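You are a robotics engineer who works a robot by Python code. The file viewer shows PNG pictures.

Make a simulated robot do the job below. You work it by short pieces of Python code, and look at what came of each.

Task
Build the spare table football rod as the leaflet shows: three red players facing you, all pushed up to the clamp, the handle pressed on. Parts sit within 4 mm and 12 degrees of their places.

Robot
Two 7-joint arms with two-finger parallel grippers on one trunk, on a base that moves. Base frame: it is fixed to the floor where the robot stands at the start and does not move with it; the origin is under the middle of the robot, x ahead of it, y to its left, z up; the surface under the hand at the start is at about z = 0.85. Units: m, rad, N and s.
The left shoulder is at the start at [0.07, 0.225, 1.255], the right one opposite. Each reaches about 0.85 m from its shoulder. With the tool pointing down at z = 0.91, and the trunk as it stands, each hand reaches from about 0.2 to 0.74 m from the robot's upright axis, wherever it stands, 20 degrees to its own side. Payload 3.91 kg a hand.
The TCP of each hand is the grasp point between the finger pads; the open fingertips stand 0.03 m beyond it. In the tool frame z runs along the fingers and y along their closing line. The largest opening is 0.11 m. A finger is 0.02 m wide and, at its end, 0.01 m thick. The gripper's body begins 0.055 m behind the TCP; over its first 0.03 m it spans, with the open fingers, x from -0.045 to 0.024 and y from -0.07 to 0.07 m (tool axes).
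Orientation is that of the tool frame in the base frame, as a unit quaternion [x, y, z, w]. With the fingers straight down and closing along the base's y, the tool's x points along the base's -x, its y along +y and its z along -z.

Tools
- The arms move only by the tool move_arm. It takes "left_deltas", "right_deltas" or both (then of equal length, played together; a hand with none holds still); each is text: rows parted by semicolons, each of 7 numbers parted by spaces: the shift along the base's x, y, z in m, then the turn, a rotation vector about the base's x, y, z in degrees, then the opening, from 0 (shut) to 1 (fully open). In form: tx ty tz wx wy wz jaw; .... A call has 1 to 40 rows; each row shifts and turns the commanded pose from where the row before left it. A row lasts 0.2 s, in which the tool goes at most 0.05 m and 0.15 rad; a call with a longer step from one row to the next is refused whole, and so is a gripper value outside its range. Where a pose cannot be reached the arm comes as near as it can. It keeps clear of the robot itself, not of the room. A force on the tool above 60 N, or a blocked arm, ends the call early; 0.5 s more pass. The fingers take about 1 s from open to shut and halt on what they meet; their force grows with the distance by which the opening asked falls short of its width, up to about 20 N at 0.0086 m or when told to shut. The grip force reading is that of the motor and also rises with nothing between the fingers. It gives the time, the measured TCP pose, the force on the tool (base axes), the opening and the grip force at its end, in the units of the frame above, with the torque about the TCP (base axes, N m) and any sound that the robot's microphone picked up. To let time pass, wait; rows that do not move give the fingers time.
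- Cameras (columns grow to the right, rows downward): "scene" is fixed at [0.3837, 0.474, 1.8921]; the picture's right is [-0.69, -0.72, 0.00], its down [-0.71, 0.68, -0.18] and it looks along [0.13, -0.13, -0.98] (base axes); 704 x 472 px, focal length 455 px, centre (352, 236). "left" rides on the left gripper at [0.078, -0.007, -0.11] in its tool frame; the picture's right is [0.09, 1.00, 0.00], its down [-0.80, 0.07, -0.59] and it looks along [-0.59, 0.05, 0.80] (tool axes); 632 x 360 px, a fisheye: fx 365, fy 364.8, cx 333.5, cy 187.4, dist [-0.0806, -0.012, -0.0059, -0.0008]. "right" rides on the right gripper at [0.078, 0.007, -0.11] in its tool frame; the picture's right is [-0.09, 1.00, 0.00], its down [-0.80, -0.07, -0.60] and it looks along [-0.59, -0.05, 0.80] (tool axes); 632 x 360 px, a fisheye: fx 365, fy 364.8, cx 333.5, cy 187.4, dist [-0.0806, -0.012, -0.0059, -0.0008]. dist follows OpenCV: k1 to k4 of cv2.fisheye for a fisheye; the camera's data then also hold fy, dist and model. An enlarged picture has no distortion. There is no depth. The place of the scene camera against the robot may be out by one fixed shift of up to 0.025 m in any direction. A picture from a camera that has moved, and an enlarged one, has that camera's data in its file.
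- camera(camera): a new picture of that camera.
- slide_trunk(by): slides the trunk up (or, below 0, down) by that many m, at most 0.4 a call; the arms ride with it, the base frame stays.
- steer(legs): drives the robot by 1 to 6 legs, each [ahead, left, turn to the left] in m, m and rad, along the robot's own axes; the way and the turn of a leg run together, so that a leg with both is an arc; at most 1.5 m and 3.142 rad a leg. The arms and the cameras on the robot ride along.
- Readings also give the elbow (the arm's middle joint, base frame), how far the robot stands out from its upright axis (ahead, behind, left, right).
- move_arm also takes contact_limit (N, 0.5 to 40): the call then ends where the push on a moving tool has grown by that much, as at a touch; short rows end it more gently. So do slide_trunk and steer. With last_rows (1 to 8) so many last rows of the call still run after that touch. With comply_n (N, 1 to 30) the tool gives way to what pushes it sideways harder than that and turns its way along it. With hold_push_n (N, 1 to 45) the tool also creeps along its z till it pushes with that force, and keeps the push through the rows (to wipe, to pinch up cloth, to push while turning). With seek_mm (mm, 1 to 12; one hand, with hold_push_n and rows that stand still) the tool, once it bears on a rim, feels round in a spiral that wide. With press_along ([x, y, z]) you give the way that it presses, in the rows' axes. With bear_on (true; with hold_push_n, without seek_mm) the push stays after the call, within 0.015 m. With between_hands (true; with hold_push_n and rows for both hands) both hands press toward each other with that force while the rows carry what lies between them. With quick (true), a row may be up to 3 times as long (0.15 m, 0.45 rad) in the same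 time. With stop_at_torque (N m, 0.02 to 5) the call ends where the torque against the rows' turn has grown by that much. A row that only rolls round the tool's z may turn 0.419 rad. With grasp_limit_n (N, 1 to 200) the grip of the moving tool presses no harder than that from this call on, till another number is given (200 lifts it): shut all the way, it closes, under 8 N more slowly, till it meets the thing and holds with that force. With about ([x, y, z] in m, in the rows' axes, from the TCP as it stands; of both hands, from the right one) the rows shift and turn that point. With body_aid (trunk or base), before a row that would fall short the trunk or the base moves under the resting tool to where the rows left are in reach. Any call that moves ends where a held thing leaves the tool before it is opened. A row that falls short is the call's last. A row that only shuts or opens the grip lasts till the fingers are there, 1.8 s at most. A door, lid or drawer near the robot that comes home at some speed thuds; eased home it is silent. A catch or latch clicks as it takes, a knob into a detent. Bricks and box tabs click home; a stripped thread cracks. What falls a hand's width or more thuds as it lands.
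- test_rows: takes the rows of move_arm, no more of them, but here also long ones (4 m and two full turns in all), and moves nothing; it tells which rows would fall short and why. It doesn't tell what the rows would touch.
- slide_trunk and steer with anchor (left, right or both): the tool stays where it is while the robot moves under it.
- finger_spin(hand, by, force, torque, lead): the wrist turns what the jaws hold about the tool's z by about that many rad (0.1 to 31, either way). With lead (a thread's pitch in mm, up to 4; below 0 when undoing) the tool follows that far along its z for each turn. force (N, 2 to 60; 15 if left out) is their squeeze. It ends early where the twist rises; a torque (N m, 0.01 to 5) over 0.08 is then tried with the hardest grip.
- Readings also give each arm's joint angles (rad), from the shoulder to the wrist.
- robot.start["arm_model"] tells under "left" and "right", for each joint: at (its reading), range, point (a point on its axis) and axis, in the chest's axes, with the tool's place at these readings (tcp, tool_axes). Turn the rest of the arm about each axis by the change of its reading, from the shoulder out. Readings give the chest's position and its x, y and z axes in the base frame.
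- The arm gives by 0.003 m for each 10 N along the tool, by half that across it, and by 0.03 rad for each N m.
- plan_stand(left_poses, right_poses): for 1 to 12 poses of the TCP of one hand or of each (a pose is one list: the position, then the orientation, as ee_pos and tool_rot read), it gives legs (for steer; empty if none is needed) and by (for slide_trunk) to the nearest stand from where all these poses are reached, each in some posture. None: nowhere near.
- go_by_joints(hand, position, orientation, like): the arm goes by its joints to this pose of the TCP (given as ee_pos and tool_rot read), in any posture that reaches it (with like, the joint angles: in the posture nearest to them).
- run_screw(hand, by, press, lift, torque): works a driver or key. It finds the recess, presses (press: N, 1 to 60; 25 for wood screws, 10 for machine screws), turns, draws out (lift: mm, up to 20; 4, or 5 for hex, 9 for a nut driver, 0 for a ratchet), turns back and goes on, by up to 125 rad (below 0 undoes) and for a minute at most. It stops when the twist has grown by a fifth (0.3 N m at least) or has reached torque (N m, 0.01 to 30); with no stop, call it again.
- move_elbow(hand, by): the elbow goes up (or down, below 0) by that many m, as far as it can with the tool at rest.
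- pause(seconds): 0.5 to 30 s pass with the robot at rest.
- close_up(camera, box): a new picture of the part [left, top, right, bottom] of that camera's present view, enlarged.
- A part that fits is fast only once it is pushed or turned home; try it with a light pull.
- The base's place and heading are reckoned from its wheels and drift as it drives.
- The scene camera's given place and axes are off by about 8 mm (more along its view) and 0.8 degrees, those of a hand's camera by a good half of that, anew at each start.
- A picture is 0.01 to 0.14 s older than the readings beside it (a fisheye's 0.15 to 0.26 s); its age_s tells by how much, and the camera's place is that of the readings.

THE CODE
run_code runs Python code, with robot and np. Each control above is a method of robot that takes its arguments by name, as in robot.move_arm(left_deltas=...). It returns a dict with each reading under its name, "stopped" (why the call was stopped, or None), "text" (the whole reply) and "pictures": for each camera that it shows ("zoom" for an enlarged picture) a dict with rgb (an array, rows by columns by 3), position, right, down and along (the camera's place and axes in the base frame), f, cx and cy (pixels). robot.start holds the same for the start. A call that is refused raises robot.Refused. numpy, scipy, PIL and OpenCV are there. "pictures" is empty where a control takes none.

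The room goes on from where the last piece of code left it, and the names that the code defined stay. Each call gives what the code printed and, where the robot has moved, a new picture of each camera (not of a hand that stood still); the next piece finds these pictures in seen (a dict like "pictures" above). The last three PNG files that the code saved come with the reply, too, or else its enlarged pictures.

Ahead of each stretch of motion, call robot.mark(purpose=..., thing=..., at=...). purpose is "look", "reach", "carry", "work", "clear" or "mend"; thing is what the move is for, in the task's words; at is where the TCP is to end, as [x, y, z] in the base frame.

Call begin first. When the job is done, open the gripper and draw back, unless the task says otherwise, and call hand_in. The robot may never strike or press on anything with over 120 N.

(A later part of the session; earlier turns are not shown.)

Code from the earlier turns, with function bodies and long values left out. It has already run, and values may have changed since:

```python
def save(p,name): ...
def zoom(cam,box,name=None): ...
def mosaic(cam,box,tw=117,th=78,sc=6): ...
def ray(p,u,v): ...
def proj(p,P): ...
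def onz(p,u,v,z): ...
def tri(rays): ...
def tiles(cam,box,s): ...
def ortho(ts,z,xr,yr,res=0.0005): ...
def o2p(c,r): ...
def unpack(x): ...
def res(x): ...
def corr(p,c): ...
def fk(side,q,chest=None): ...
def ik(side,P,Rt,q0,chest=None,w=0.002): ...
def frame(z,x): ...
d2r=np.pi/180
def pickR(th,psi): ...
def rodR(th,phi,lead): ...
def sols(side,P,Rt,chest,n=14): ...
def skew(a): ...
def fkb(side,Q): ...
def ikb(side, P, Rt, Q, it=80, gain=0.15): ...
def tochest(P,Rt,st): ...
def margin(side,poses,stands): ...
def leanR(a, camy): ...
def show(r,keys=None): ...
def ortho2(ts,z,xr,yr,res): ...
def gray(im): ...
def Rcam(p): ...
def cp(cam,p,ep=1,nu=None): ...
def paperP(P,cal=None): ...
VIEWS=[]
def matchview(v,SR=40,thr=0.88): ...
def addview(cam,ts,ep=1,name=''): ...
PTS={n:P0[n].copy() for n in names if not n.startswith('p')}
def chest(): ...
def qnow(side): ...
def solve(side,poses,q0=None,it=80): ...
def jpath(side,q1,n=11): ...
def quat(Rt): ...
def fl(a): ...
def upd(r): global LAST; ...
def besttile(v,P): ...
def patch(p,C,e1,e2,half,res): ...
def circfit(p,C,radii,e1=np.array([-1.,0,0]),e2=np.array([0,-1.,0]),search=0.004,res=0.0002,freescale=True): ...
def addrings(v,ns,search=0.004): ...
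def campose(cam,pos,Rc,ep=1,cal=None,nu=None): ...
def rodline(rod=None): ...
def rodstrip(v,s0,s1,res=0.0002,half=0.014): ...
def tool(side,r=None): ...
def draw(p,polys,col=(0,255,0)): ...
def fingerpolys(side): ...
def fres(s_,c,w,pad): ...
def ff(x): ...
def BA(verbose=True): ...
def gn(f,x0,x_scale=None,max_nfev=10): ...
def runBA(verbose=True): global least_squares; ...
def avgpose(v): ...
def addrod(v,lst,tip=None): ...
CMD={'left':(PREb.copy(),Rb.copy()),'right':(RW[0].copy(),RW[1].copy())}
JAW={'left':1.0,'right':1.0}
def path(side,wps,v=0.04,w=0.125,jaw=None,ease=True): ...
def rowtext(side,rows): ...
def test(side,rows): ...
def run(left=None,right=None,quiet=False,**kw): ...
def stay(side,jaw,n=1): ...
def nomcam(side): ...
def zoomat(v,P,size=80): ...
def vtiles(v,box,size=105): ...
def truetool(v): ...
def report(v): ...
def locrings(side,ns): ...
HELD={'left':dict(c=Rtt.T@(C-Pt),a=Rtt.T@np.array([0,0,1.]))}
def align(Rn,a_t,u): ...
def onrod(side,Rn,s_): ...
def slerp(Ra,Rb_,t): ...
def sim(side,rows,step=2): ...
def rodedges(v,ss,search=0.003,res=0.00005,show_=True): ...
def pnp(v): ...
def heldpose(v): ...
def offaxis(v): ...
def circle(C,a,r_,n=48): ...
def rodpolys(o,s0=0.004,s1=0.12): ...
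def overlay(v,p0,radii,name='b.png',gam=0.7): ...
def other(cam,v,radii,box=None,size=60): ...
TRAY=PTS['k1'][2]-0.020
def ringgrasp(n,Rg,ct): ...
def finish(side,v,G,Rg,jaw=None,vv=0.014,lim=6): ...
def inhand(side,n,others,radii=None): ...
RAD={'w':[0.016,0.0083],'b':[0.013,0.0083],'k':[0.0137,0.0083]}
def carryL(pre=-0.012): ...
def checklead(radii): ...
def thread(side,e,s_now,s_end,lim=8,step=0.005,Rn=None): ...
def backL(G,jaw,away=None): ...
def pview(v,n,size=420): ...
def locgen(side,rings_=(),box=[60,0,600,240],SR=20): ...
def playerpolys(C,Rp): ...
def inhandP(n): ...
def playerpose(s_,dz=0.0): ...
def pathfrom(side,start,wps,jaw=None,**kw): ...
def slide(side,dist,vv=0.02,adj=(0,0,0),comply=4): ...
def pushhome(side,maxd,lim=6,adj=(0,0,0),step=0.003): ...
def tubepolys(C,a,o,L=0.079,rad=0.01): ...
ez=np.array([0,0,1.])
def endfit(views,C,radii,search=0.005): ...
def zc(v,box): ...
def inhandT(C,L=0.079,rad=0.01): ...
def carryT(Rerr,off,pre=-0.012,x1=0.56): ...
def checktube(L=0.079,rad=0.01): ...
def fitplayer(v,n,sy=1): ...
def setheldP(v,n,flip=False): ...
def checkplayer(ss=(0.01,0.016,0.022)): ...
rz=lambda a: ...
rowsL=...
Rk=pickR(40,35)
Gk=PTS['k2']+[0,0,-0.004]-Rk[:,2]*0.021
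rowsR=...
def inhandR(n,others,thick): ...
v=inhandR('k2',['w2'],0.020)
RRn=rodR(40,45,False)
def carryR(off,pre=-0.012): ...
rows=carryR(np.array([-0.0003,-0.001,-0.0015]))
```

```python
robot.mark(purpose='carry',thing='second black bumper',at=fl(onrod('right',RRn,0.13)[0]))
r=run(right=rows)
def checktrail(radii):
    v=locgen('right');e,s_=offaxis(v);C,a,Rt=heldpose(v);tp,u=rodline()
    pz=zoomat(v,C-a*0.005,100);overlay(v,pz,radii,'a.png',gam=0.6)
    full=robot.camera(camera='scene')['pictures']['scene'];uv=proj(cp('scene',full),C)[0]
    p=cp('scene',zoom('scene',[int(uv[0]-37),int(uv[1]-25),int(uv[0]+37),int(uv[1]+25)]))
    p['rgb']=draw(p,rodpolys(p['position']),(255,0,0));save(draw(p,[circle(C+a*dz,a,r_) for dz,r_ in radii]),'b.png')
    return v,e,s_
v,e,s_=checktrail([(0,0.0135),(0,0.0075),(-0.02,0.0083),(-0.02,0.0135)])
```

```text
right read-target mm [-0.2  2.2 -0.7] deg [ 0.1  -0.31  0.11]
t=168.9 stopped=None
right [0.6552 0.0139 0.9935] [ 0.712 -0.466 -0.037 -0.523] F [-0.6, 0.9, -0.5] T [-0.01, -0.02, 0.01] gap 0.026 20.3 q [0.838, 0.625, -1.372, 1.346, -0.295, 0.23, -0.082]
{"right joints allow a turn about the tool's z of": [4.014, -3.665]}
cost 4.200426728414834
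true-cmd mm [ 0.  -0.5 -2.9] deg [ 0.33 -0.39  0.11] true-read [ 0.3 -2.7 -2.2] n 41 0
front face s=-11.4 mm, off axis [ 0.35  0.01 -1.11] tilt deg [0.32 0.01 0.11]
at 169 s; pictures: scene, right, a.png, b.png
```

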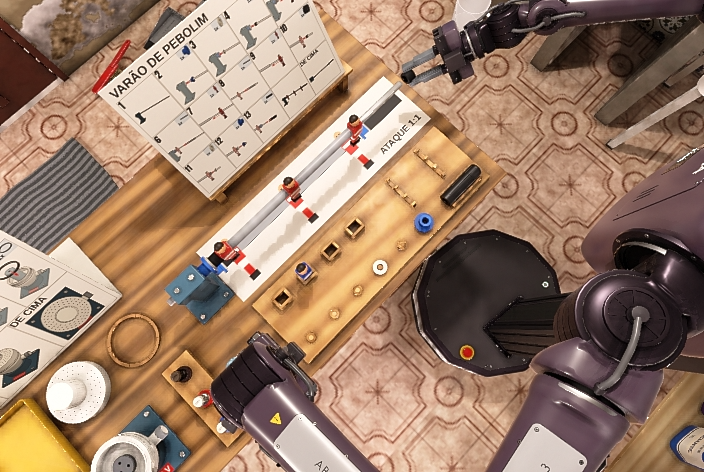

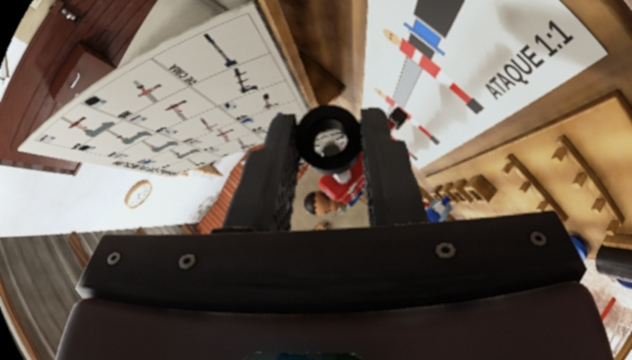

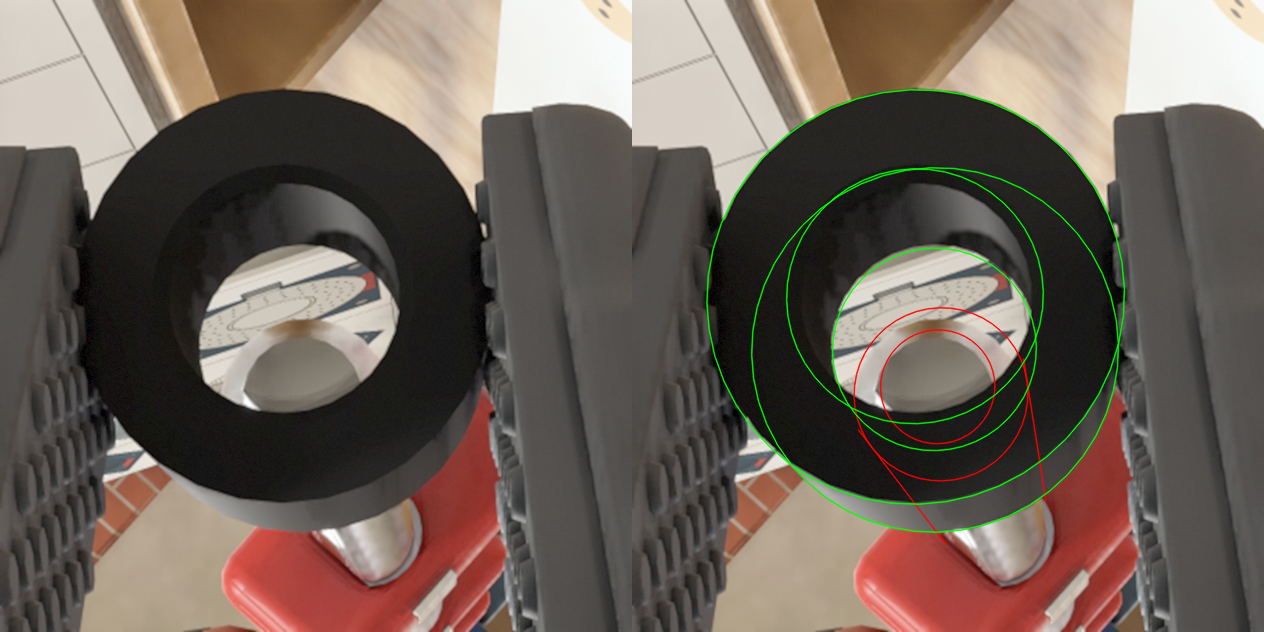

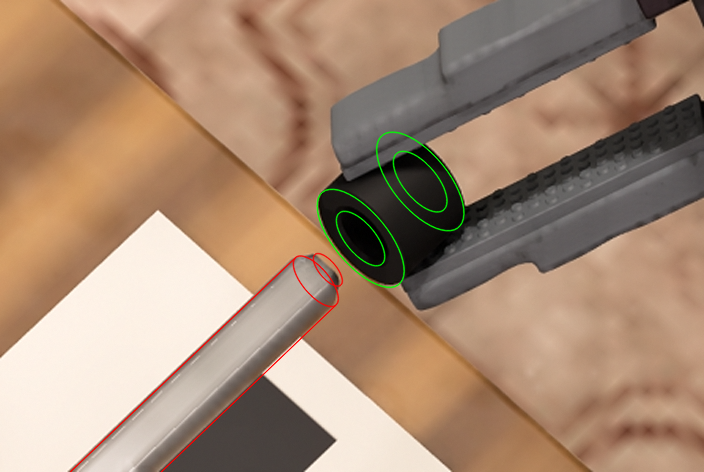

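```python
def threadhome(e,s_,s_home,lim=6):
    r=thread('right',e,s_,0.025,lim=7);F_=np.array(r['right_wrist_force'])
    if r['stopped'] is None and np.linalg.norm(F_)<8:
        r=slide('right',s_home-0.025-0.012,vv=0.014,adj=(F_[0]*1.2e-4,0,F_[2]*1.2e-4))
        r=pushhome('right',0.021,lim)
    return r
robot.mark(purpose='work',thing='second black bumper',at=fl(onrod('right',RRn,0.13)[0]))
r=threadhome(np.array([0.0009,0,-0.0016]),s_,0.130)
v=locgen('right');offaxis(v)
save(zoom('scene',[330,85,420,145]),'a.png')
```

```text
right read-target mm [ 1.3  0.  -1.5] deg [ 0.07 -0.53 -0.02]
t=171.5 stopped=None
right [0.6549 0.0481 0.9943] [ 0.712 -0.466 -0.035 -0.524] F [2.1, 0.7, -1.3] T [0.01, -0.02, -0.06] gap 0.0257 19.9 q [0.831, 0.565, -1.37, 1.354, -0.286, 0.159, -0.079]
{"right joints allow a turn about the tool's z of": [4.014, -3.665]}
8 every row is in reach
right read-target mm [ 0.2 -1.1 -0.7] deg [-0.01 -0.4   0.1 ]
t=173.6 stopped=None
right [0.6518 0.1399 0.995 ] [ 0.713 -0.466 -0.036 -0.523] F [2.3, 0.0, -0.2] T [-0.04, -0.02, -0.07] gap 0.0257 20.2 q [0.826, 0.353, -1.381, 1.271, -0.264, 0.028, -0.086]
{"right joints allow a turn about the tool's z of": [3.665, -3.84]}
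right read-target mm [-0.3 -4.9  0.6] deg [-0.09  0.11 -0.08]
t=175.6 stopped=stopped in row 7 (right hand): the force on the tool changed by as much as was asked; the commanded pose now lies on the row's line, as far along as the tool got
right [0.651  0.156  0.9956] [ 0.713 -0.467 -0.036 -0.522] F [1.6, -0.6, -2.0] T [-0.07, 0.03, -0.03] gap 0.0257 19.9 q [0.824, 0.314, -1.382, 1.251, -0.26, 0.005, -0.087]
{"right joints allow a turn about the tool's z of": [3.316, -3.84]}
cost 4.563041064651413
true-cmd mm [ 0.  -2.5 -1.9] deg [ 0.11 -0.07 -0.22] true-read [ 0.  -2.5 -1.9] n 35 0
front face s=130.9 mm, off axis [-0.43 -0.01  1.03] tilt deg [-0.   -0.   -0.19]
at 176 s; pictures: scene, right, a.png
```

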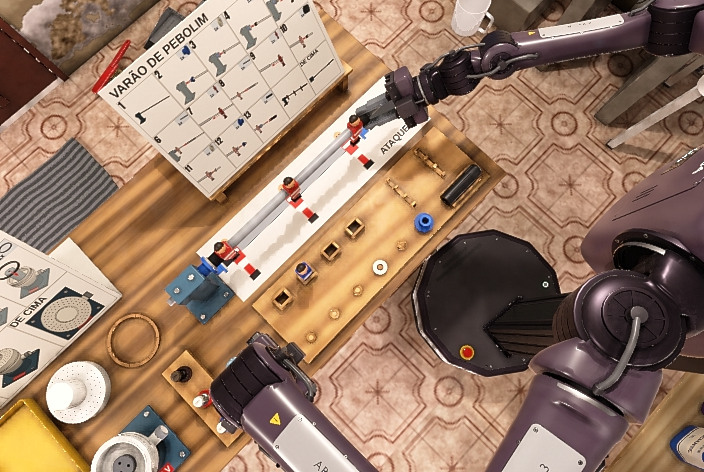

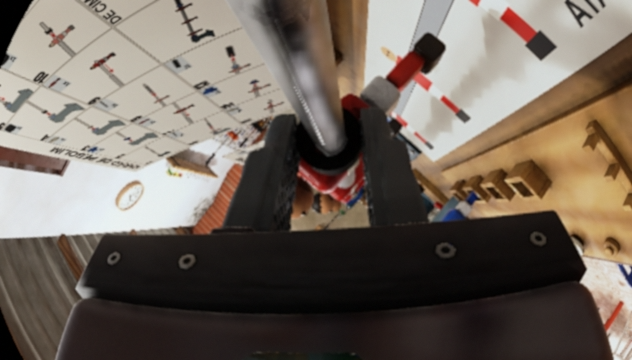

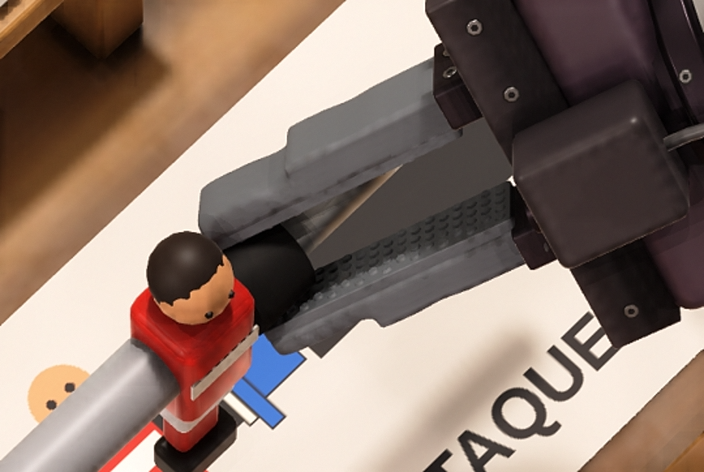

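```python
P0,R0=CMD['right']
rad_=np.array([-0.707,0,0.707])
robot.mark(purpose='clear',thing='second black bumper',at=fl(P0-R0[:,2]*0.025+rad_*0.025))
r=run(right=stay('right',0.45),quiet=True)
Rw=pickR(40,52);up40=np.array([np.sin(40*d2r),0,-np.cos(40*d2r)])
Gw=PTS['w2']-Rw@(np.array([-0.0041,0,0.0245])+up40*0.002);print(Gw,(Gw+Rw@[-0.01,0,0.03])[2]-TRAY)
def backR(G,Rg,jaw):
    P0,R0=CMD['right'];PRE=G-Rg[:,2]*0.022+[0,0,0.014];A=P0-R0[:,2]*0.025+rad_*0.025;B=PRE+[0.012,-0.025,0.045]
    Mid=(A+B)/2;Mid[2]=1.005
    return path('right',[(A,R0,JAW['right']),(Mid,slerp(R0,Rg,0.5),jaw),(B,slerp(R0,Rg,0.94),jaw),(PRE,Rg,jaw)],v=0.042,w=0.14)
rows=backR(Gw,Rw,0.47);test('right',rows+[(Gw,Rw,0.47)]);sim('right',rows,2)
```

```text
right read-target mm [-1.3 -1.6  0.5] deg [-0.08  0.1  -0.27]
{"right joints allow a turn about the tool's z of": [3.316, -3.84]}
[0.4091 0.3454 0.8896] 0.002331228647094785
19 rows: right hand would fall short: row 19 (row 19: the arm would meet the robot's body; short by 0.011 m and 0.0 rad; the last pose is in reach with the trunk moved by -0.1 m; with body_aid the robot looks for a place from which the rows are in reach)
0 [0.639 0.146 1.01 ] lowest [0.637 0.163 0.969] [ 0.82  0.37 -1.37  1.34 -0.27 -0.03 -0.07] 0.000 elbow [ 0.34 -0.27  1.21] wrist [ 0.56 -0.    1.1 ]
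2 [0.598 0.142 1.024] lowest [0.599 0.154 0.982] [ 0.85  0.47 -1.43  1.54 -0.28 -0.11 -0.18] 0.000 elbow [ 0.33 -0.29  1.22] wrist [ 0.52 -0.01  1.12]
4 [0.571 0.162 1.02 ] lowest [0.577 0.168 0.977] [ 0.9   0.44 -1.52  1.58 -0.29 -0.18 -0.38] 0.000 elbow [ 0.35 -0.29  1.23] wrist [0.5  0.02 1.12]
6 [0.547 0.19  1.013] lowest [0.542 0.2   0.971] [ 0.95  0.37 -1.6   1.59 -0.31 -0.26 -0.56] 0.000 elbow [ 0.36 -0.27  1.23] wrist [0.48 0.05 1.12]
8 [0.523 0.218 1.006] lowest [0.523 0.222 0.963] [ 0.99  0.28 -1.68  1.59 -0.33 -0.36 -0.74] 0.000 elbow [ 0.38 -0.24  1.24] wrist [0.46 0.08 1.13]
10 [0.492 0.242 0.999] lowest [0.5   0.239 0.957] [ 1.02  0.2  -1.74  1.61 -0.36 -0.48 -0.91] 0.000 elbow [ 0.39 -0.22  1.24] wrist [0.43 0.12 1.13]
12 [0.458 0.265 0.991] lowest [0.474 0.258 0.951] [ 1.03  0.09 -1.8   1.61 -0.38 -0.61 -1.08] 0.000 elbow [ 0.39 -0.19  1.24] wrist [0.4  0.15 1.13]
14 [0.428 0.291 0.978] lowest [0.451 0.282 0.942] [ 1.   -0.03 -1.86  1.56 -0.4  -0.73 -1.28] 0.000 elbow [ 0.39 -0.15  1.23] wrist [0.36 0.18 1.12]
16 [0.404 0.325 0.939] lowest [0.434 0.316 0.908] [ 0.91 -0.19 -1.93  1.37 -0.33 -0.79 -1.55] 0.000 elbow [ 0.37 -0.1   1.22] wrist [0.33 0.23 1.08]
17 [0.4   0.334 0.92 ] lowest [0.384 0.362 0.891] [ 0.84 -0.22 -1.94  1.28 -0.27 -0.79 -1.67] 0.000 elbow [ 0.35 -0.09  1.2 ] wrist [0.33 0.24 1.07]
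at 177 s; pictures: scene, right
```

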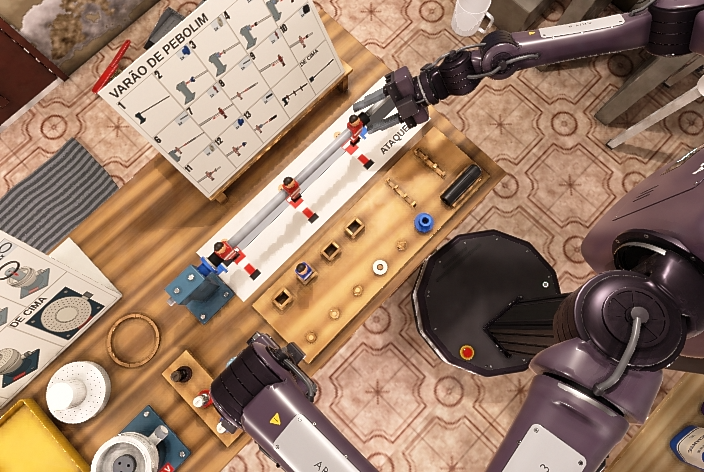

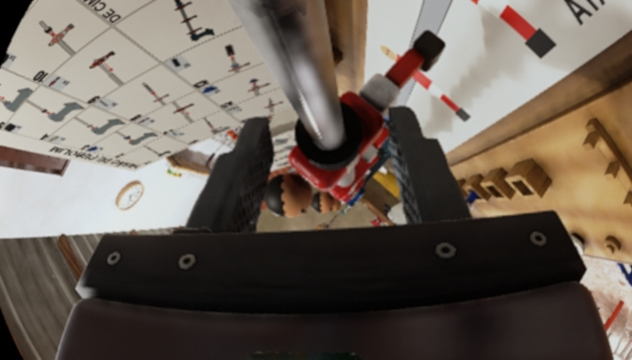

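```python
def washerG(th,psi):
    Rg=pickR(th,psi);upv=np.array([np.sin(th*d2r),0,-np.cos(th*d2r)]);fw=np.array([np.cos(th*d2r),0,np.sin(th*d2r)])
    f={40:0.001,45:0.0,50:-0.001}[th];ct=np.array([-0.01,0,0.03])+0.008*upv+f*fw
    return PTS['w2']-Rg@(ct+upv*0.002),Rg
for th,psi in [(40,62),(40,72),(40,82),(45,60),(45,70),(45,80),(50,60),(50,70)]:
    G,Rg=washerG(th,psi);rows=backR(G,Rg,0.47)
    print(th,psi,end=' ');test('right',rows+[(G,Rg,0.47),(G+[0,0.012,-0.008],Rg,0.47)])
```

```text
40 62 21 rows: right hand would fall short: row 20, 21 (row 20: the arm would meet the robot's body; short by 0.007 m and 0.0 rad; the last pose is in reach with the trunk moved by -0.1 m; with body_aid the robot looks for a place from which the rows are in reach)
40 72 22 rows: right hand would fall short: row 22 (row 22: the arm would meet the robot's body; short by 0.011 m and 0.0 rad; the last pose is in reach with the trunk moved by -0.1 m; with body_aid the robot looks for a place from which the rows are in reach)
40 82 23 rows: right hand would fall short: row 23 (row 23: the arm would meet the robot's body; short by 0.01 m and 0.0 rad; the last pose is in reach with the trunk moved by -0.1 m; with body_aid the robot looks for a place from which the rows are in reach)
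45 60 21 rows: right hand would fall short: row 21 (row 21: the arm would meet the robot's body; short by 0.011 m and 0.0 rad; the last pose is in reach with the trunk moved by -0.1 m; with body_aid the robot looks for a place from which the rows are in reach)
45 70 22 rows: every row is in reach
45 80 22 rows: every row is in reach
50 60 21 rows: right hand would fall short: row 21 (row 21: the arm would meet the robot's body; short by 0.004 m and 0.0 rad; the last pose is in reach with the trunk moved by -0.05 m; with body_aid the robot looks for a place from which the rows are in reach)
50 70 21 rows: every row is in reach
at 177 s; pictures: scene
```

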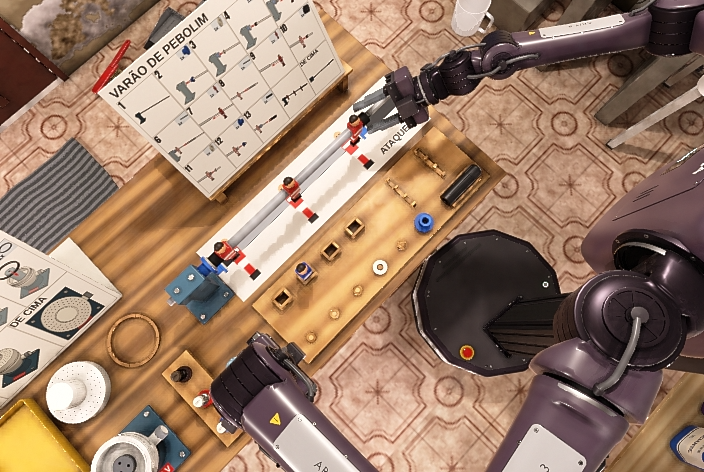

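```python
Gw,Rw=washerG(45,72);rows=backR(Gw,Rw,0.47)
robot.mark(purpose='reach',thing='second white washer',at=fl(Gw))
r=run(right=rows)
v=locgen('right',['w2']);VIEWS.append(v)
test('right',path('right',[(Gw,Rw)],v=0.014))
```

```text
right read-target mm [ 1.  -0.4  2.1] deg [ 0.03 -0.13 -0.19]
t=181.5 stopped=None
right [0.4087 0.3267 0.9201] [ 0.748  0.542  0.311 -0.224] F [0.5, -0.2, 0.2] T [-0.04, -0.02, -0.02] gap 0.0505 0.1 q [1.065, -0.183, -2.128, 1.351, -0.162, -0.433, -1.712]
{"right joints allow a turn about the tool's z of": [2.967, -0.698]}
right t182 w2 [0.2 0.8 0. ] 0.996
cost 1.0014000234425877
true-cmd mm [ 0.2 -1.6  0.2] deg [-0.02  0.01 -0.15] true-read [-0.8 -1.2 -1.9] n 13 1
4 rows: every row is in reach
at 181 s; pictures: scene, right, a.png
```

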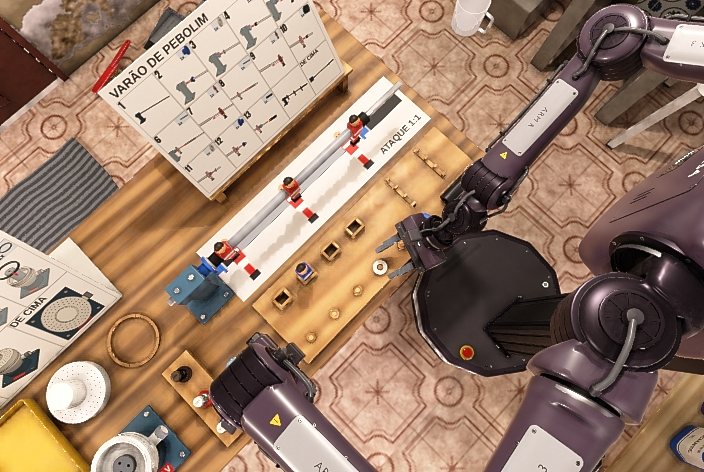

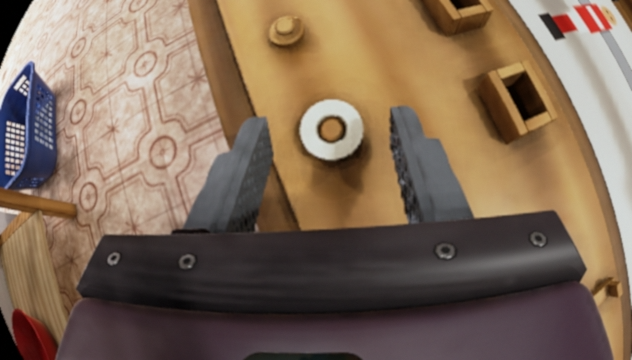

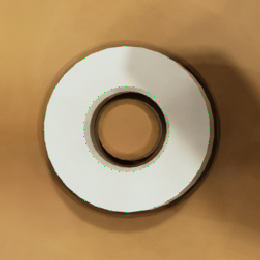

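```python
r=finish('right',v,Gw,Rw)
v=inhandR('w2',[],0.004)
RRn=rodR(45,45,False)
rows=carryR(np.array([0.0002,-0.001,-0.0015]));test('right',rows);sim('right',rows,3)
```

```text
right read-target mm [-1.1 -1.7  0.5] deg [-0.1   0.01 -0.5 ]
{"right joints allow a turn about the tool's z of": [1.571, -0.524]}
F [0.3, 0.3, 0.5] None
right read-target mm [-0.8 -1.3  0.6] deg [-0.18  0.16 -0.18]
t=184.3 stopped=None
right [0.4115 0.3422 0.8889] [ 0.749  0.542  0.308 -0.224] F [0.1, -0.7, 0.8] T [0.0, -0.02, 0.0] gap 0.0311 19.9 q [0.908, -0.215, -2.054, 1.169, -0.162, -0.377, -1.878]
{"right joints allow a turn about the tool's z of": [1.571, -0.524]}
mean force [0.07, -0.12, 0.28]
1.1198511400724425
true-cmd mm [ 0.  -1.6 -0.2] deg [-0.18  0.27 -0.07] true-read [ 0.9 -0.3 -0.8] n 13 0
part moved [-0.2016  0.3853  0.    ] 1.003681189676114
{'c': array([-0.0052, -0.0001,  0.0258]), 'a': array([-0.7039,  0.0035,  0.7103]), 'back': array([-0.0023, -0.0001,  0.0229])}
19 rows: every row is in reach
0 [0.412 0.343 0.909] lowest [0.388 0.366 0.881] [ 0.89 -0.18 -1.96  1.22 -0.22 -0.41 -1.94] 0.000 elbow [ 0.36 -0.1   1.21] wrist [0.37 0.22 1.04]
3 [0.427 0.319 0.952] lowest [0.452 0.321 0.917] [ 0.78  0.01 -1.7   1.41 -0.28 -0.45 -1.81] 0.000 elbow [ 0.35 -0.16  1.18] wrist [0.39 0.18 1.08]
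6 [0.463 0.26  0.974] lowest [0.479 0.263 0.933] [ 0.69  0.22 -1.5   1.56 -0.33 -0.39 -1.57] 0.000 elbow [ 0.32 -0.22  1.17] wrist [0.42 0.12 1.09]
9 [0.504 0.195 0.986] lowest [0.509 0.202 0.943] [ 0.61  0.39 -1.32  1.63 -0.38 -0.29 -1.28] 0.000 elbow [ 0.29 -0.27  1.16] wrist [0.45 0.05 1.09]
12 [0.546 0.106 0.994] lowest [0.542 0.119 0.953] [ 0.55  0.57 -1.15  1.67 -0.44 -0.15 -0.94] 0.000 elbow [ 0.27 -0.31  1.17] wrist [ 0.48 -0.04  1.09]
15 [0.598 0.029 1.   ] lowest [0.603 0.038 0.957] [ 0.53  0.65 -1.    1.59 -0.51 -0.02 -0.58] 0.000 elbow [ 0.26 -0.34  1.19] wrist [ 0.52 -0.12  1.09]
18 [0.655 0.022 0.994] lowest [0.653 0.037 0.953] [ 0.59  0.53 -0.94  1.39 -0.55 -0.02 -0.31] 0.000 elbow [ 0.28 -0.31  1.18] wrist [ 0.56 -0.11  1.09]
at 184 s; pictures: scene, right, a.png, b.png
```

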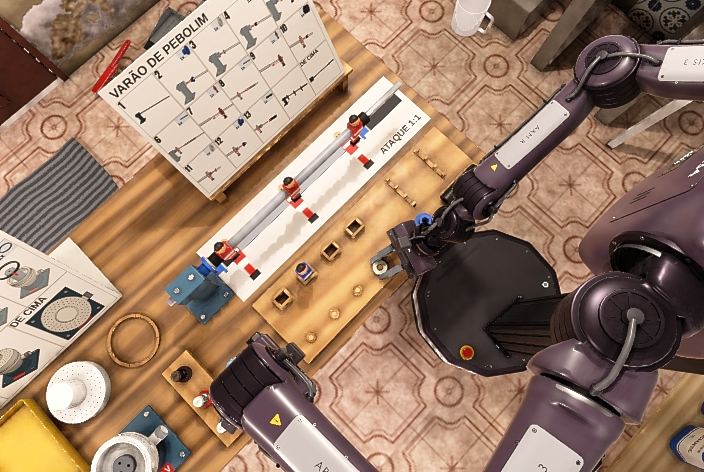

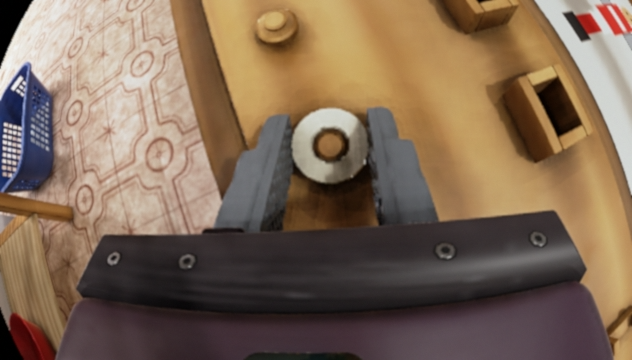

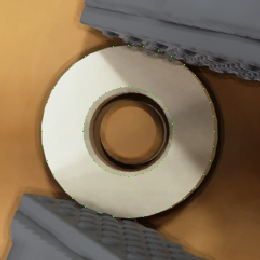

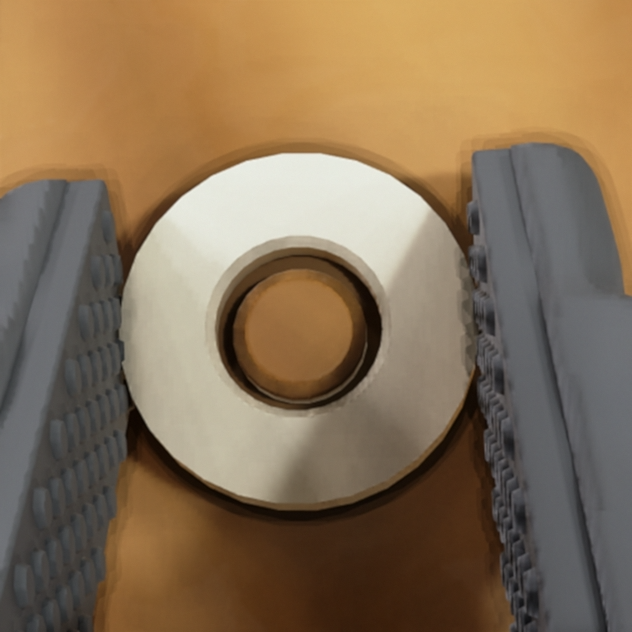

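```python
robot.mark(purpose='carry',thing='second white washer',at=fl(onrod('right',RRn,0.11)[0]))
r=run(right=rows)
v,e,s_=checktrail([(0,0.0075),(-0.004,0.0083),(-0.004,0.016)])
```

```text
right read-target mm [ 0.9 -2.6  0.3] deg [-0.06  0.11  0.4 ]
t=188.6 stopped=None
right [0.6559 0.0197 0.9943] [ 0.714 -0.489 -0.01  -0.501] F [-0.4, 0.6, 0.1] T [0.0, 0.02, 0.0] gap 0.0311 20.5 q [0.688, 0.592, -1.117, 1.414, -0.445, 0.033, -0.201]
{"right joints allow a turn about the tool's z of": [4.014, -3.665]}
cost 2.7964101244988675
true-cmd mm [ 0.3 -3.3 -1.8] deg [0.24 0.08 0.23] true-read [-0.6 -0.7 -2.1] n 34 0
front face s=-14.2 mm, off axis [-0.08 -0.   -0.19] tilt deg [0.24 0.01 0.23]
at 189 s; pictures: scene, right, a.png, b.png
```

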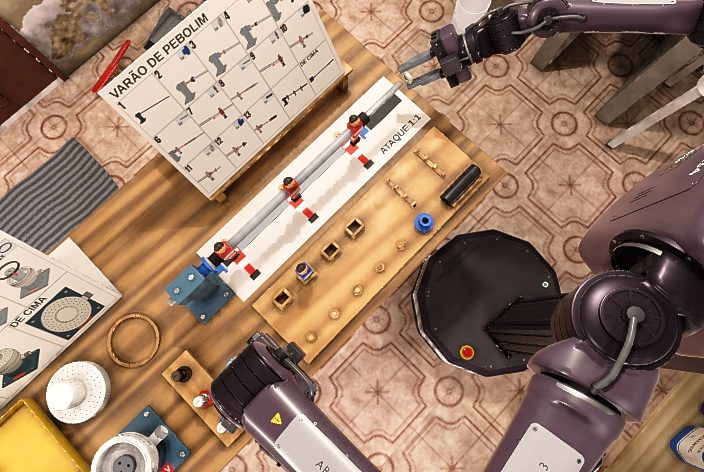

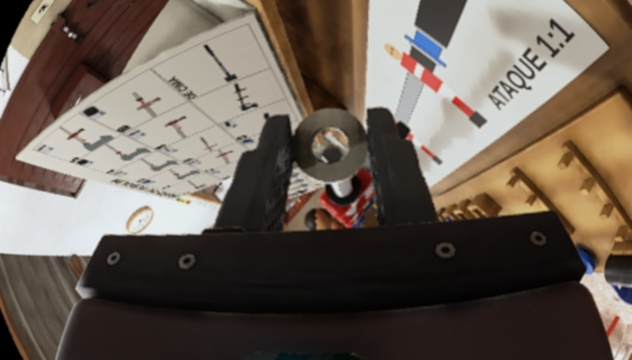

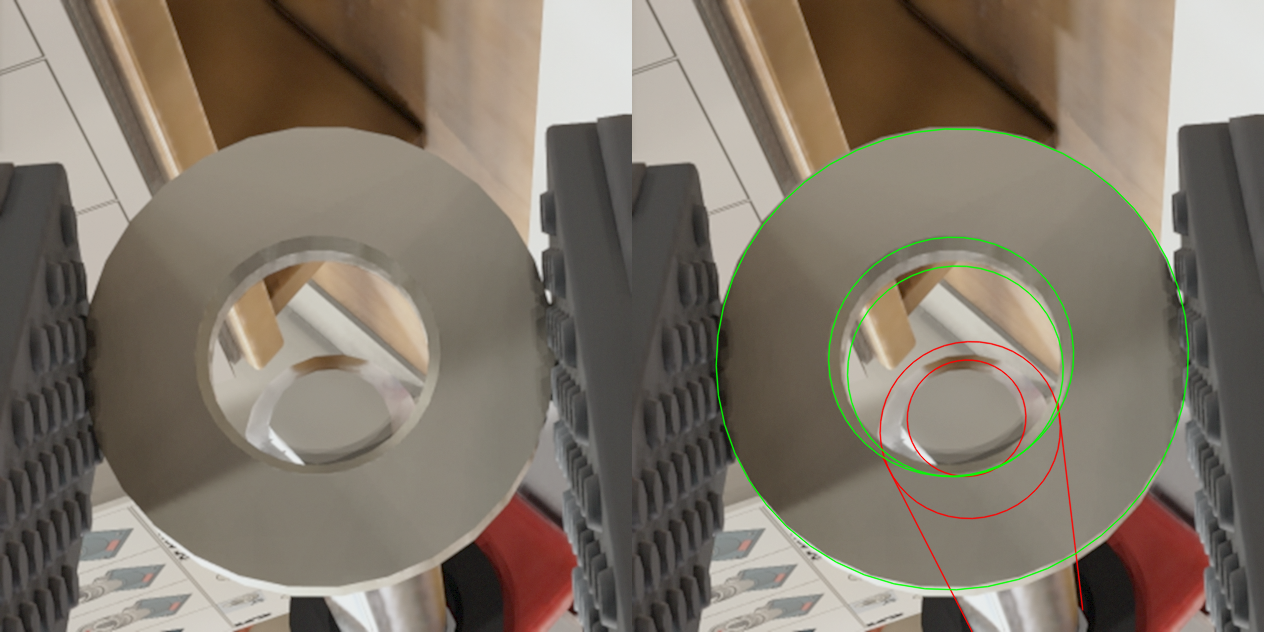

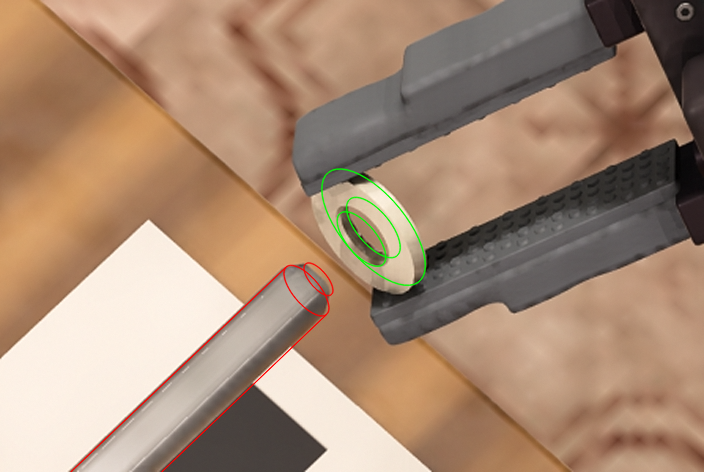

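```python
robot.mark(purpose='work',thing='second white washer',at=fl(onrod('right',RRn,0.11)[0]))
r=threadhome(np.array([0.0003,0,-0.0007]),s_,0.1105,lim=4)
v=locgen('right');offaxis(v)
save(zoom('scene',[335,85,415,139]),'a.png')
```

```text
right read-target mm [ 1.4 -2.2 -0.7] deg [ 0.02 -0.08  0.37]
t=190.8 stopped=None
right [0.6551 0.0594 0.994 ] [ 0.713 -0.488 -0.009 -0.502] F [0.2, 0.3, -0.3] T [0.04, -0.04, -0.01] gap 0.0311 20.2 q [0.691, 0.511, -1.134, 1.4, -0.424, -0.033, -0.204]
{"right joints allow a turn about the tool's z of": [4.014, -3.665]}
7 every row is in reach
right read-target mm [-0.3 -1.9  0.3] deg [-0.04 -0.02  0.34]
t=192.6 stopped=None
right [0.6516 0.1331 0.995 ] [ 0.714 -0.489 -0.009 -0.502] F [-0.4, 0.2, -0.3] T [0.0, 0.0, 0.01] gap 0.0311 19.6 q [0.703, 0.339, -1.169, 1.326, -0.382, -0.136, -0.218]
{"right joints allow a turn about the tool's z of": [2.793, -3.84]}
right read-target mm [ 1.1 -8.4  0.7] deg [0. 0. 0.]
t=194.3 stopped=stopped in row 6 (right hand): the force on the tool changed by as much as was asked; the commanded pose now lies on the row's line, as far along as the tool got
right [0.6522 0.1457 0.9957] [ 0.714 -0.489 -0.009 -0.502] F [1.3, -1.1, -0.5] T [-0.04, 0.01, 0.0] gap 0.0311 20.1 q [0.703, 0.311, -1.175, 1.314, -0.374, -0.154, -0.22]
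{"right joints allow a turn about the tool's z of": [2.618, -3.84]}
cost 2.6096567054656963
true-cmd mm [-0.6 -1.7 -2.4] deg [ 0.13 -0.04 -0.07] true-read [-0.6 -1.7 -2.4] n 28 0
front face s=110.8 mm, off axis [-0.67 -0.02  0.82] tilt deg [0.09 0.   0.27]
at 194 s; pictures: scene, right, a.png
```

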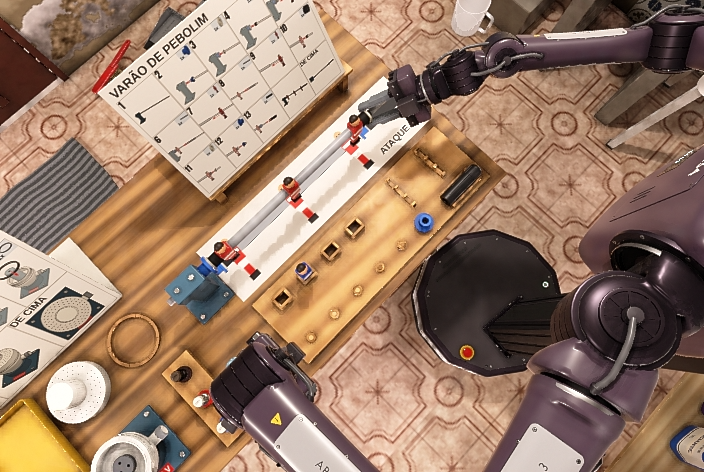

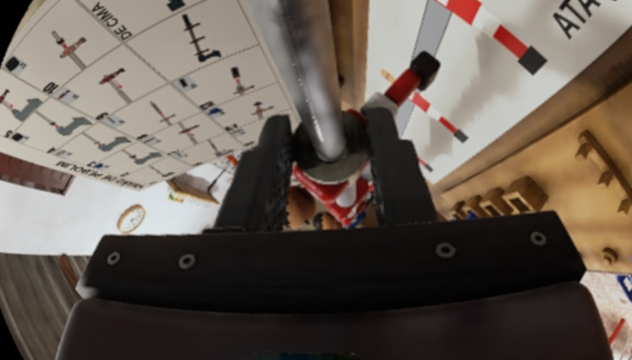

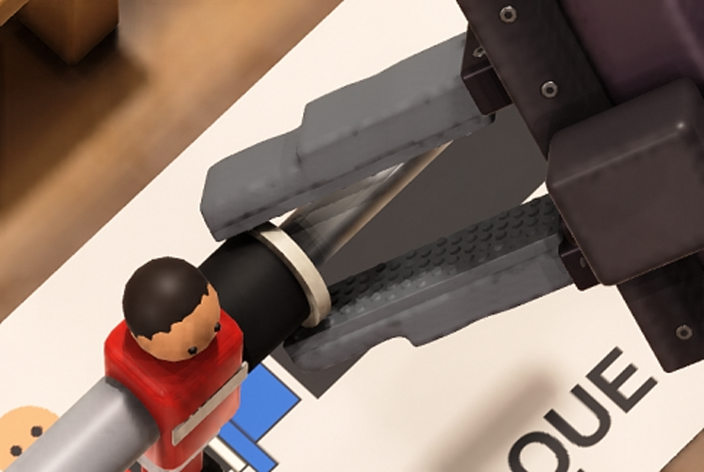

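```python
P0,R0=CMD['right']
robot.mark(purpose='clear',thing='second white washer',at=fl(P0-R0[:,2]*0.025+rad_*0.025))
r=run(right=stay('right',0.47),quiet=True)
Rb2=pickR(40,25);Gb2=PTS['b2']+[0,0,-0.0028]-Rb2[:,2]*0.021
rows=backR(Gb2,Rb2,0.45)
t=robot.test_rows(right_deltas=rowtext('right',rows+[(Gb2,Rb2,0.45)]))['text'];print(t);sim('right',rows,3)
if 'every row' in t:
    robot.mark(purpose='reach',thing='second blue bearing',at=fl(Gb2))
    r=run(right=rows)
    v=locgen('right',['b2']);VIEWS.append(v);vb2=v
```

```text
right read-target mm [-0.7  1.8 -1.3] deg [-0.11  0.19  0.06]
{"right joints allow a turn about the tool's z of": [2.618, -3.84]}
every row is in reach
0 [0.641 0.137 1.01 ] lowest [0.639 0.152 0.968] [ 0.7   0.35 -1.17  1.39 -0.39 -0.19 -0.19] 0.000 elbow [ 0.32 -0.26  1.18] wrist [ 0.55 -0.    1.1 ]
3 [0.583 0.132 1.022] lowest [0.586 0.137 0.979] [ 0.74  0.48 -1.27  1.65 -0.43 -0.36 -0.32] 0.000 elbow [ 0.31 -0.3   1.19] wrist [0.5  0.   1.13]
6 [0.542 0.144 1.012] lowest [0.536 0.149 0.969] [ 0.82  0.46 -1.41  1.75 -0.46 -0.55 -0.54] 0.000 elbow [ 0.33 -0.29  1.21] wrist [0.46 0.03 1.14]
9 [0.495 0.155 1.002] lowest [0.497 0.148 0.959] [ 0.88  0.41 -1.56  1.84 -0.47 -0.78 -0.75] 0.000 elbow [ 0.34 -0.28  1.21] wrist [0.41 0.06 1.14]
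12 [0.439 0.163 0.993] lowest [0.451 0.147 0.955] [ 0.92  0.32 -1.73  1.91 -0.48 -1.05 -0.95] 0.000 elbow [ 0.36 -0.25  1.21] wrist [0.34 0.09 1.14]
15 [0.399 0.19  0.952] lowest [0.421 0.168 0.921] [ 0.95  0.09 -1.96  1.78 -0.4  -1.23 -1.11] 0.000 elbow [ 0.37 -0.19  1.21] wrist [0.29 0.14 1.1 ]
16 [0.395 0.199 0.934] lowest [0.393 0.231 0.905] [ 0.95  0.04 -2.02  1.71 -0.35 -1.23 -1.14] 0.000 elbow [ 0.37 -0.17  1.21] wrist [0.28 0.15 1.08]
right read-target mm [-2.6  0.2 -2.2] deg [ 0.33  0.09 -0.29]
t=199.2 stopped=None
right [0.3928 0.1996 0.9323] [ 0.918  0.2    0.334 -0.076] F [-0.1, -0.8, -0.2] T [0.0, -0.03, -0.03] gap 0.0497 0.1 q [0.976, 0.023, -2.049, 1.721, -0.374, -1.227, -1.066]
{"right joints allow a turn about the tool's z of": [5.061, -1.571]}
right t199 b2 [-2.5  0.4  0. ] 0.994
cost 1.8230681309773988
true-cmd mm [-0.6 -0.7 -1. ] deg [ 0.37  0.01 -0.37] true-read [ 2.1 -0.9  1.2] n 13 1
at 199 s; pictures: scene, right, a.png
```

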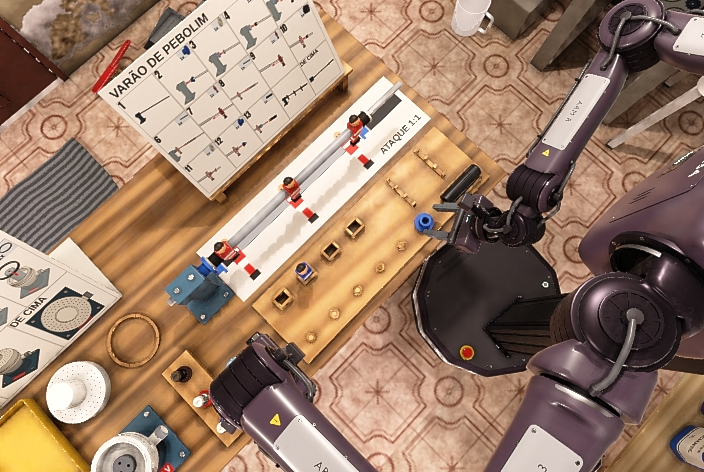

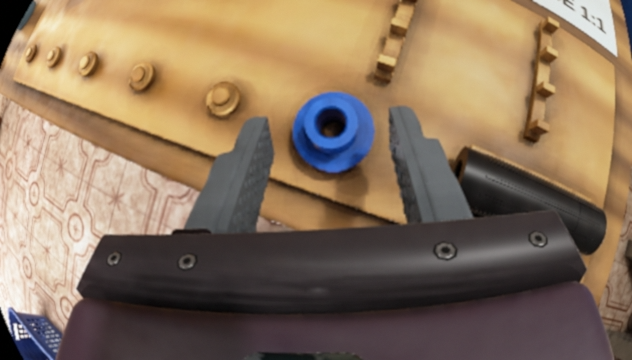

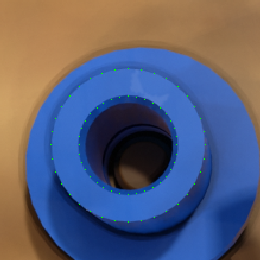

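```python
r=finish('right',v,Gb2,Rb2,jaw=0.42)
v=inhandR('b2',[],0.024)
RRn=rodR(40,45,False)
rows=carryR(np.array([0.0002,-0.001,-0.002]));test('right',rows);sim('right',rows,2)
```

```text
right read-target mm [-0.9  0.  -1.1] deg [ 0.05  0.02 -0.16]
{"right joints allow a turn about the tool's z of": [4.538, -1.222]}
F [0.1, -0.4, 0.4] None
right read-target mm [-1.1 -0.1 -1. ] deg [ 0.34  0.2  -0.04]
t=201.8 stopped=None
right [0.4077 0.206  0.9036] [ 0.918  0.202  0.333 -0.077] F [0.0, 0.1, -0.1] T [0.01, -0.05, 0.0] gap 0.0243 19.8 q [0.983, -0.035, -2.114, 1.593, -0.311, -1.136, -1.063]
{"right joints allow a turn about the tool's z of": [4.538, -1.222]}
mean force [-0.37, 0.29, 0.64]
0.6922308059087602
true-cmd mm [-1.  -0.2 -2.2] deg [ 0.44  0.36 -0.03] true-read [ 0.2 -0.1 -1.1] n 11 0
part moved [-0.1212  1.124   0.    ] 0.9945838505899555
{'c': array([-0.0124, -0.0001,  0.0367]), 'a': array([-0.641 ,  0.0097,  0.7675]), 'back': array([ 0.003 , -0.0003,  0.0183])}
16 rows: every row is in reach
0 [0.409 0.206 0.925] lowest [0.407 0.238 0.895] [ 0.96  0.   -2.03  1.64 -0.35 -1.17 -1.12] 0.000 elbow [ 0.38 -0.16  1.22] wrist [0.3  0.15 1.07]
2 [0.418 0.197 0.954] lowest [0.435 0.178 0.919] [ 0.91  0.16 -1.88  1.76 -0.32 -1.11 -1.1 ] 0.000 elbow [ 0.36 -0.21  1.21] wrist [0.32 0.13 1.1 ]
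4 [0.444 0.171 0.97 ] lowest [0.454 0.157 0.93 ] [ 0.84  0.34 -1.72  1.84 -0.33 -0.95 -1.04] 0.000 elbow [ 0.34 -0.26  1.2 ] wrist [0.36 0.09 1.12]
6 [0.478 0.138 0.98 ] lowest [0.48  0.132 0.937] [ 0.78  0.49 -1.55  1.86 -0.38 -0.74 -0.91] 0.000 elbow [ 0.32 -0.3   1.2 ] wrist [0.4  0.04 1.12]
8 [0.511 0.105 0.987] lowest [0.507 0.107 0.944] [ 0.74  0.6  -1.42  1.83 -0.42 -0.51 -0.75] 0.000 elbow [ 0.3  -0.32  1.21] wrist [ 0.43 -0.01  1.12]
10 [0.546 0.059 0.994] lowest [0.554 0.058 0.951] [ 0.71  0.7  -1.31  1.77 -0.44 -0.27 -0.58] 0.000 elbow [ 0.28 -0.35  1.22] wrist [ 0.47 -0.07  1.11]
12 [0.588 0.017 0.999] lowest [0.591 0.024 0.956] [ 0.69  0.74 -1.22  1.64 -0.45 -0.03 -0.4 ] 0.000 elbow [ 0.27 -0.36  1.22] wrist [ 0.51 -0.12  1.1 ]
14 [0.639 0.007 0.997] lowest [0.638 0.021 0.957] [ 0.7   0.64 -1.15  1.42 -0.46  0.14 -0.24] 0.000 elbow [ 0.29 -0.34  1.21] wrist [ 0.56 -0.14  1.09]
15 [0.656 0.008 0.994] lowest [0.653 0.025 0.954] [ 0.71  0.6  -1.14  1.34 -0.45  0.18 -0.2 ] 0.000 elbow [ 0.3  -0.33  1.21] wrist [ 0.57 -0.14  1.08]
at 202 s; pictures: scene, right, a.png, b.png
```

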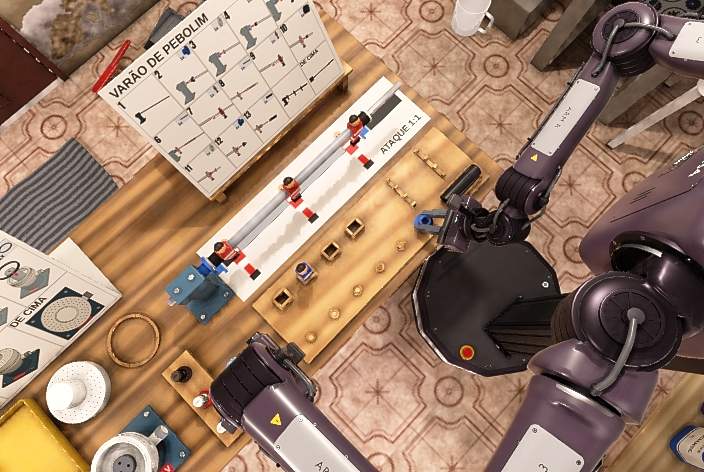

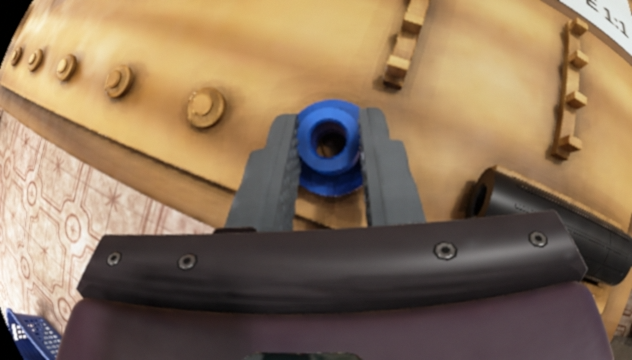

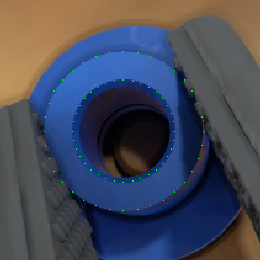

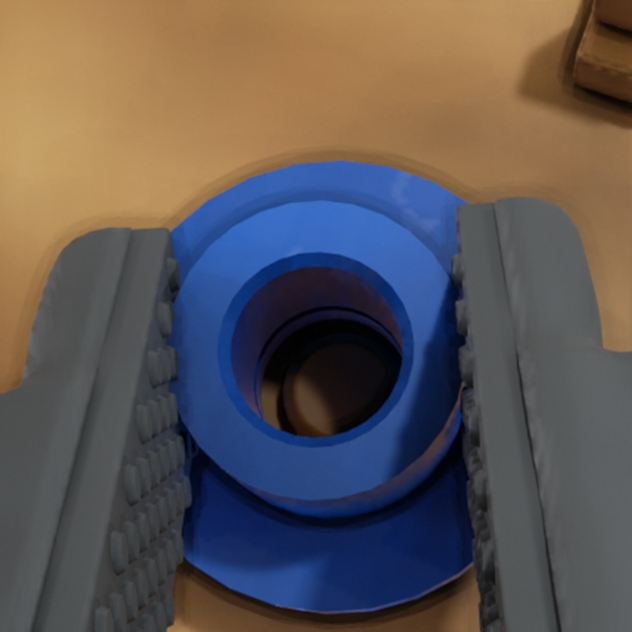

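```python
h=HELD['right'];h['a'][1]=0.002;h['a']/=np.linalg.norm(h['a']);h['c']=h['back']+h['a']*0.024
rows=carryR(np.array([0.0002,-0.001,-0.002]))
robot.mark(purpose='carry',thing='second blue bearing',at=fl(onrod('right',RRn,0.106)[0]))
r=run(right=rows)
v,e,s_=checktrail([(0,0.0075),(0,0.022),(-0.006,0.022),(-0.024,0.0083),(-0.024,0.013)])
```

```text
right read-target mm [-0.3  1.  -1.2] deg [ 0.25 -0.04 -0.2 ]
t=205.5 stopped=None
right [0.6553 0.0091 0.9929] [ 0.71  -0.47  -0.038 -0.524] F [-0.7, -0.2, -0.8] T [-0.01, 0.02, 0.02] gap 0.0242 20.0 q [0.806, 0.639, -1.309, 1.361, -0.337, 0.22, -0.103]
{"right joints allow a turn about the tool's z of": [4.014, -3.665]}
cost 3.111604251210966
true-cmd mm [-1.4 -1.9 -4.2] deg [ 0.5  -0.02 -0.18] true-read [-1.1 -2.8 -3. ] n 44 0
front face s=-12.8 mm, off axis [-1.5  -0.04 -1.88] tilt deg [ 0.5   0.01 -0.18]
at 205 s; pictures: scene, right, a.png, b.png
```

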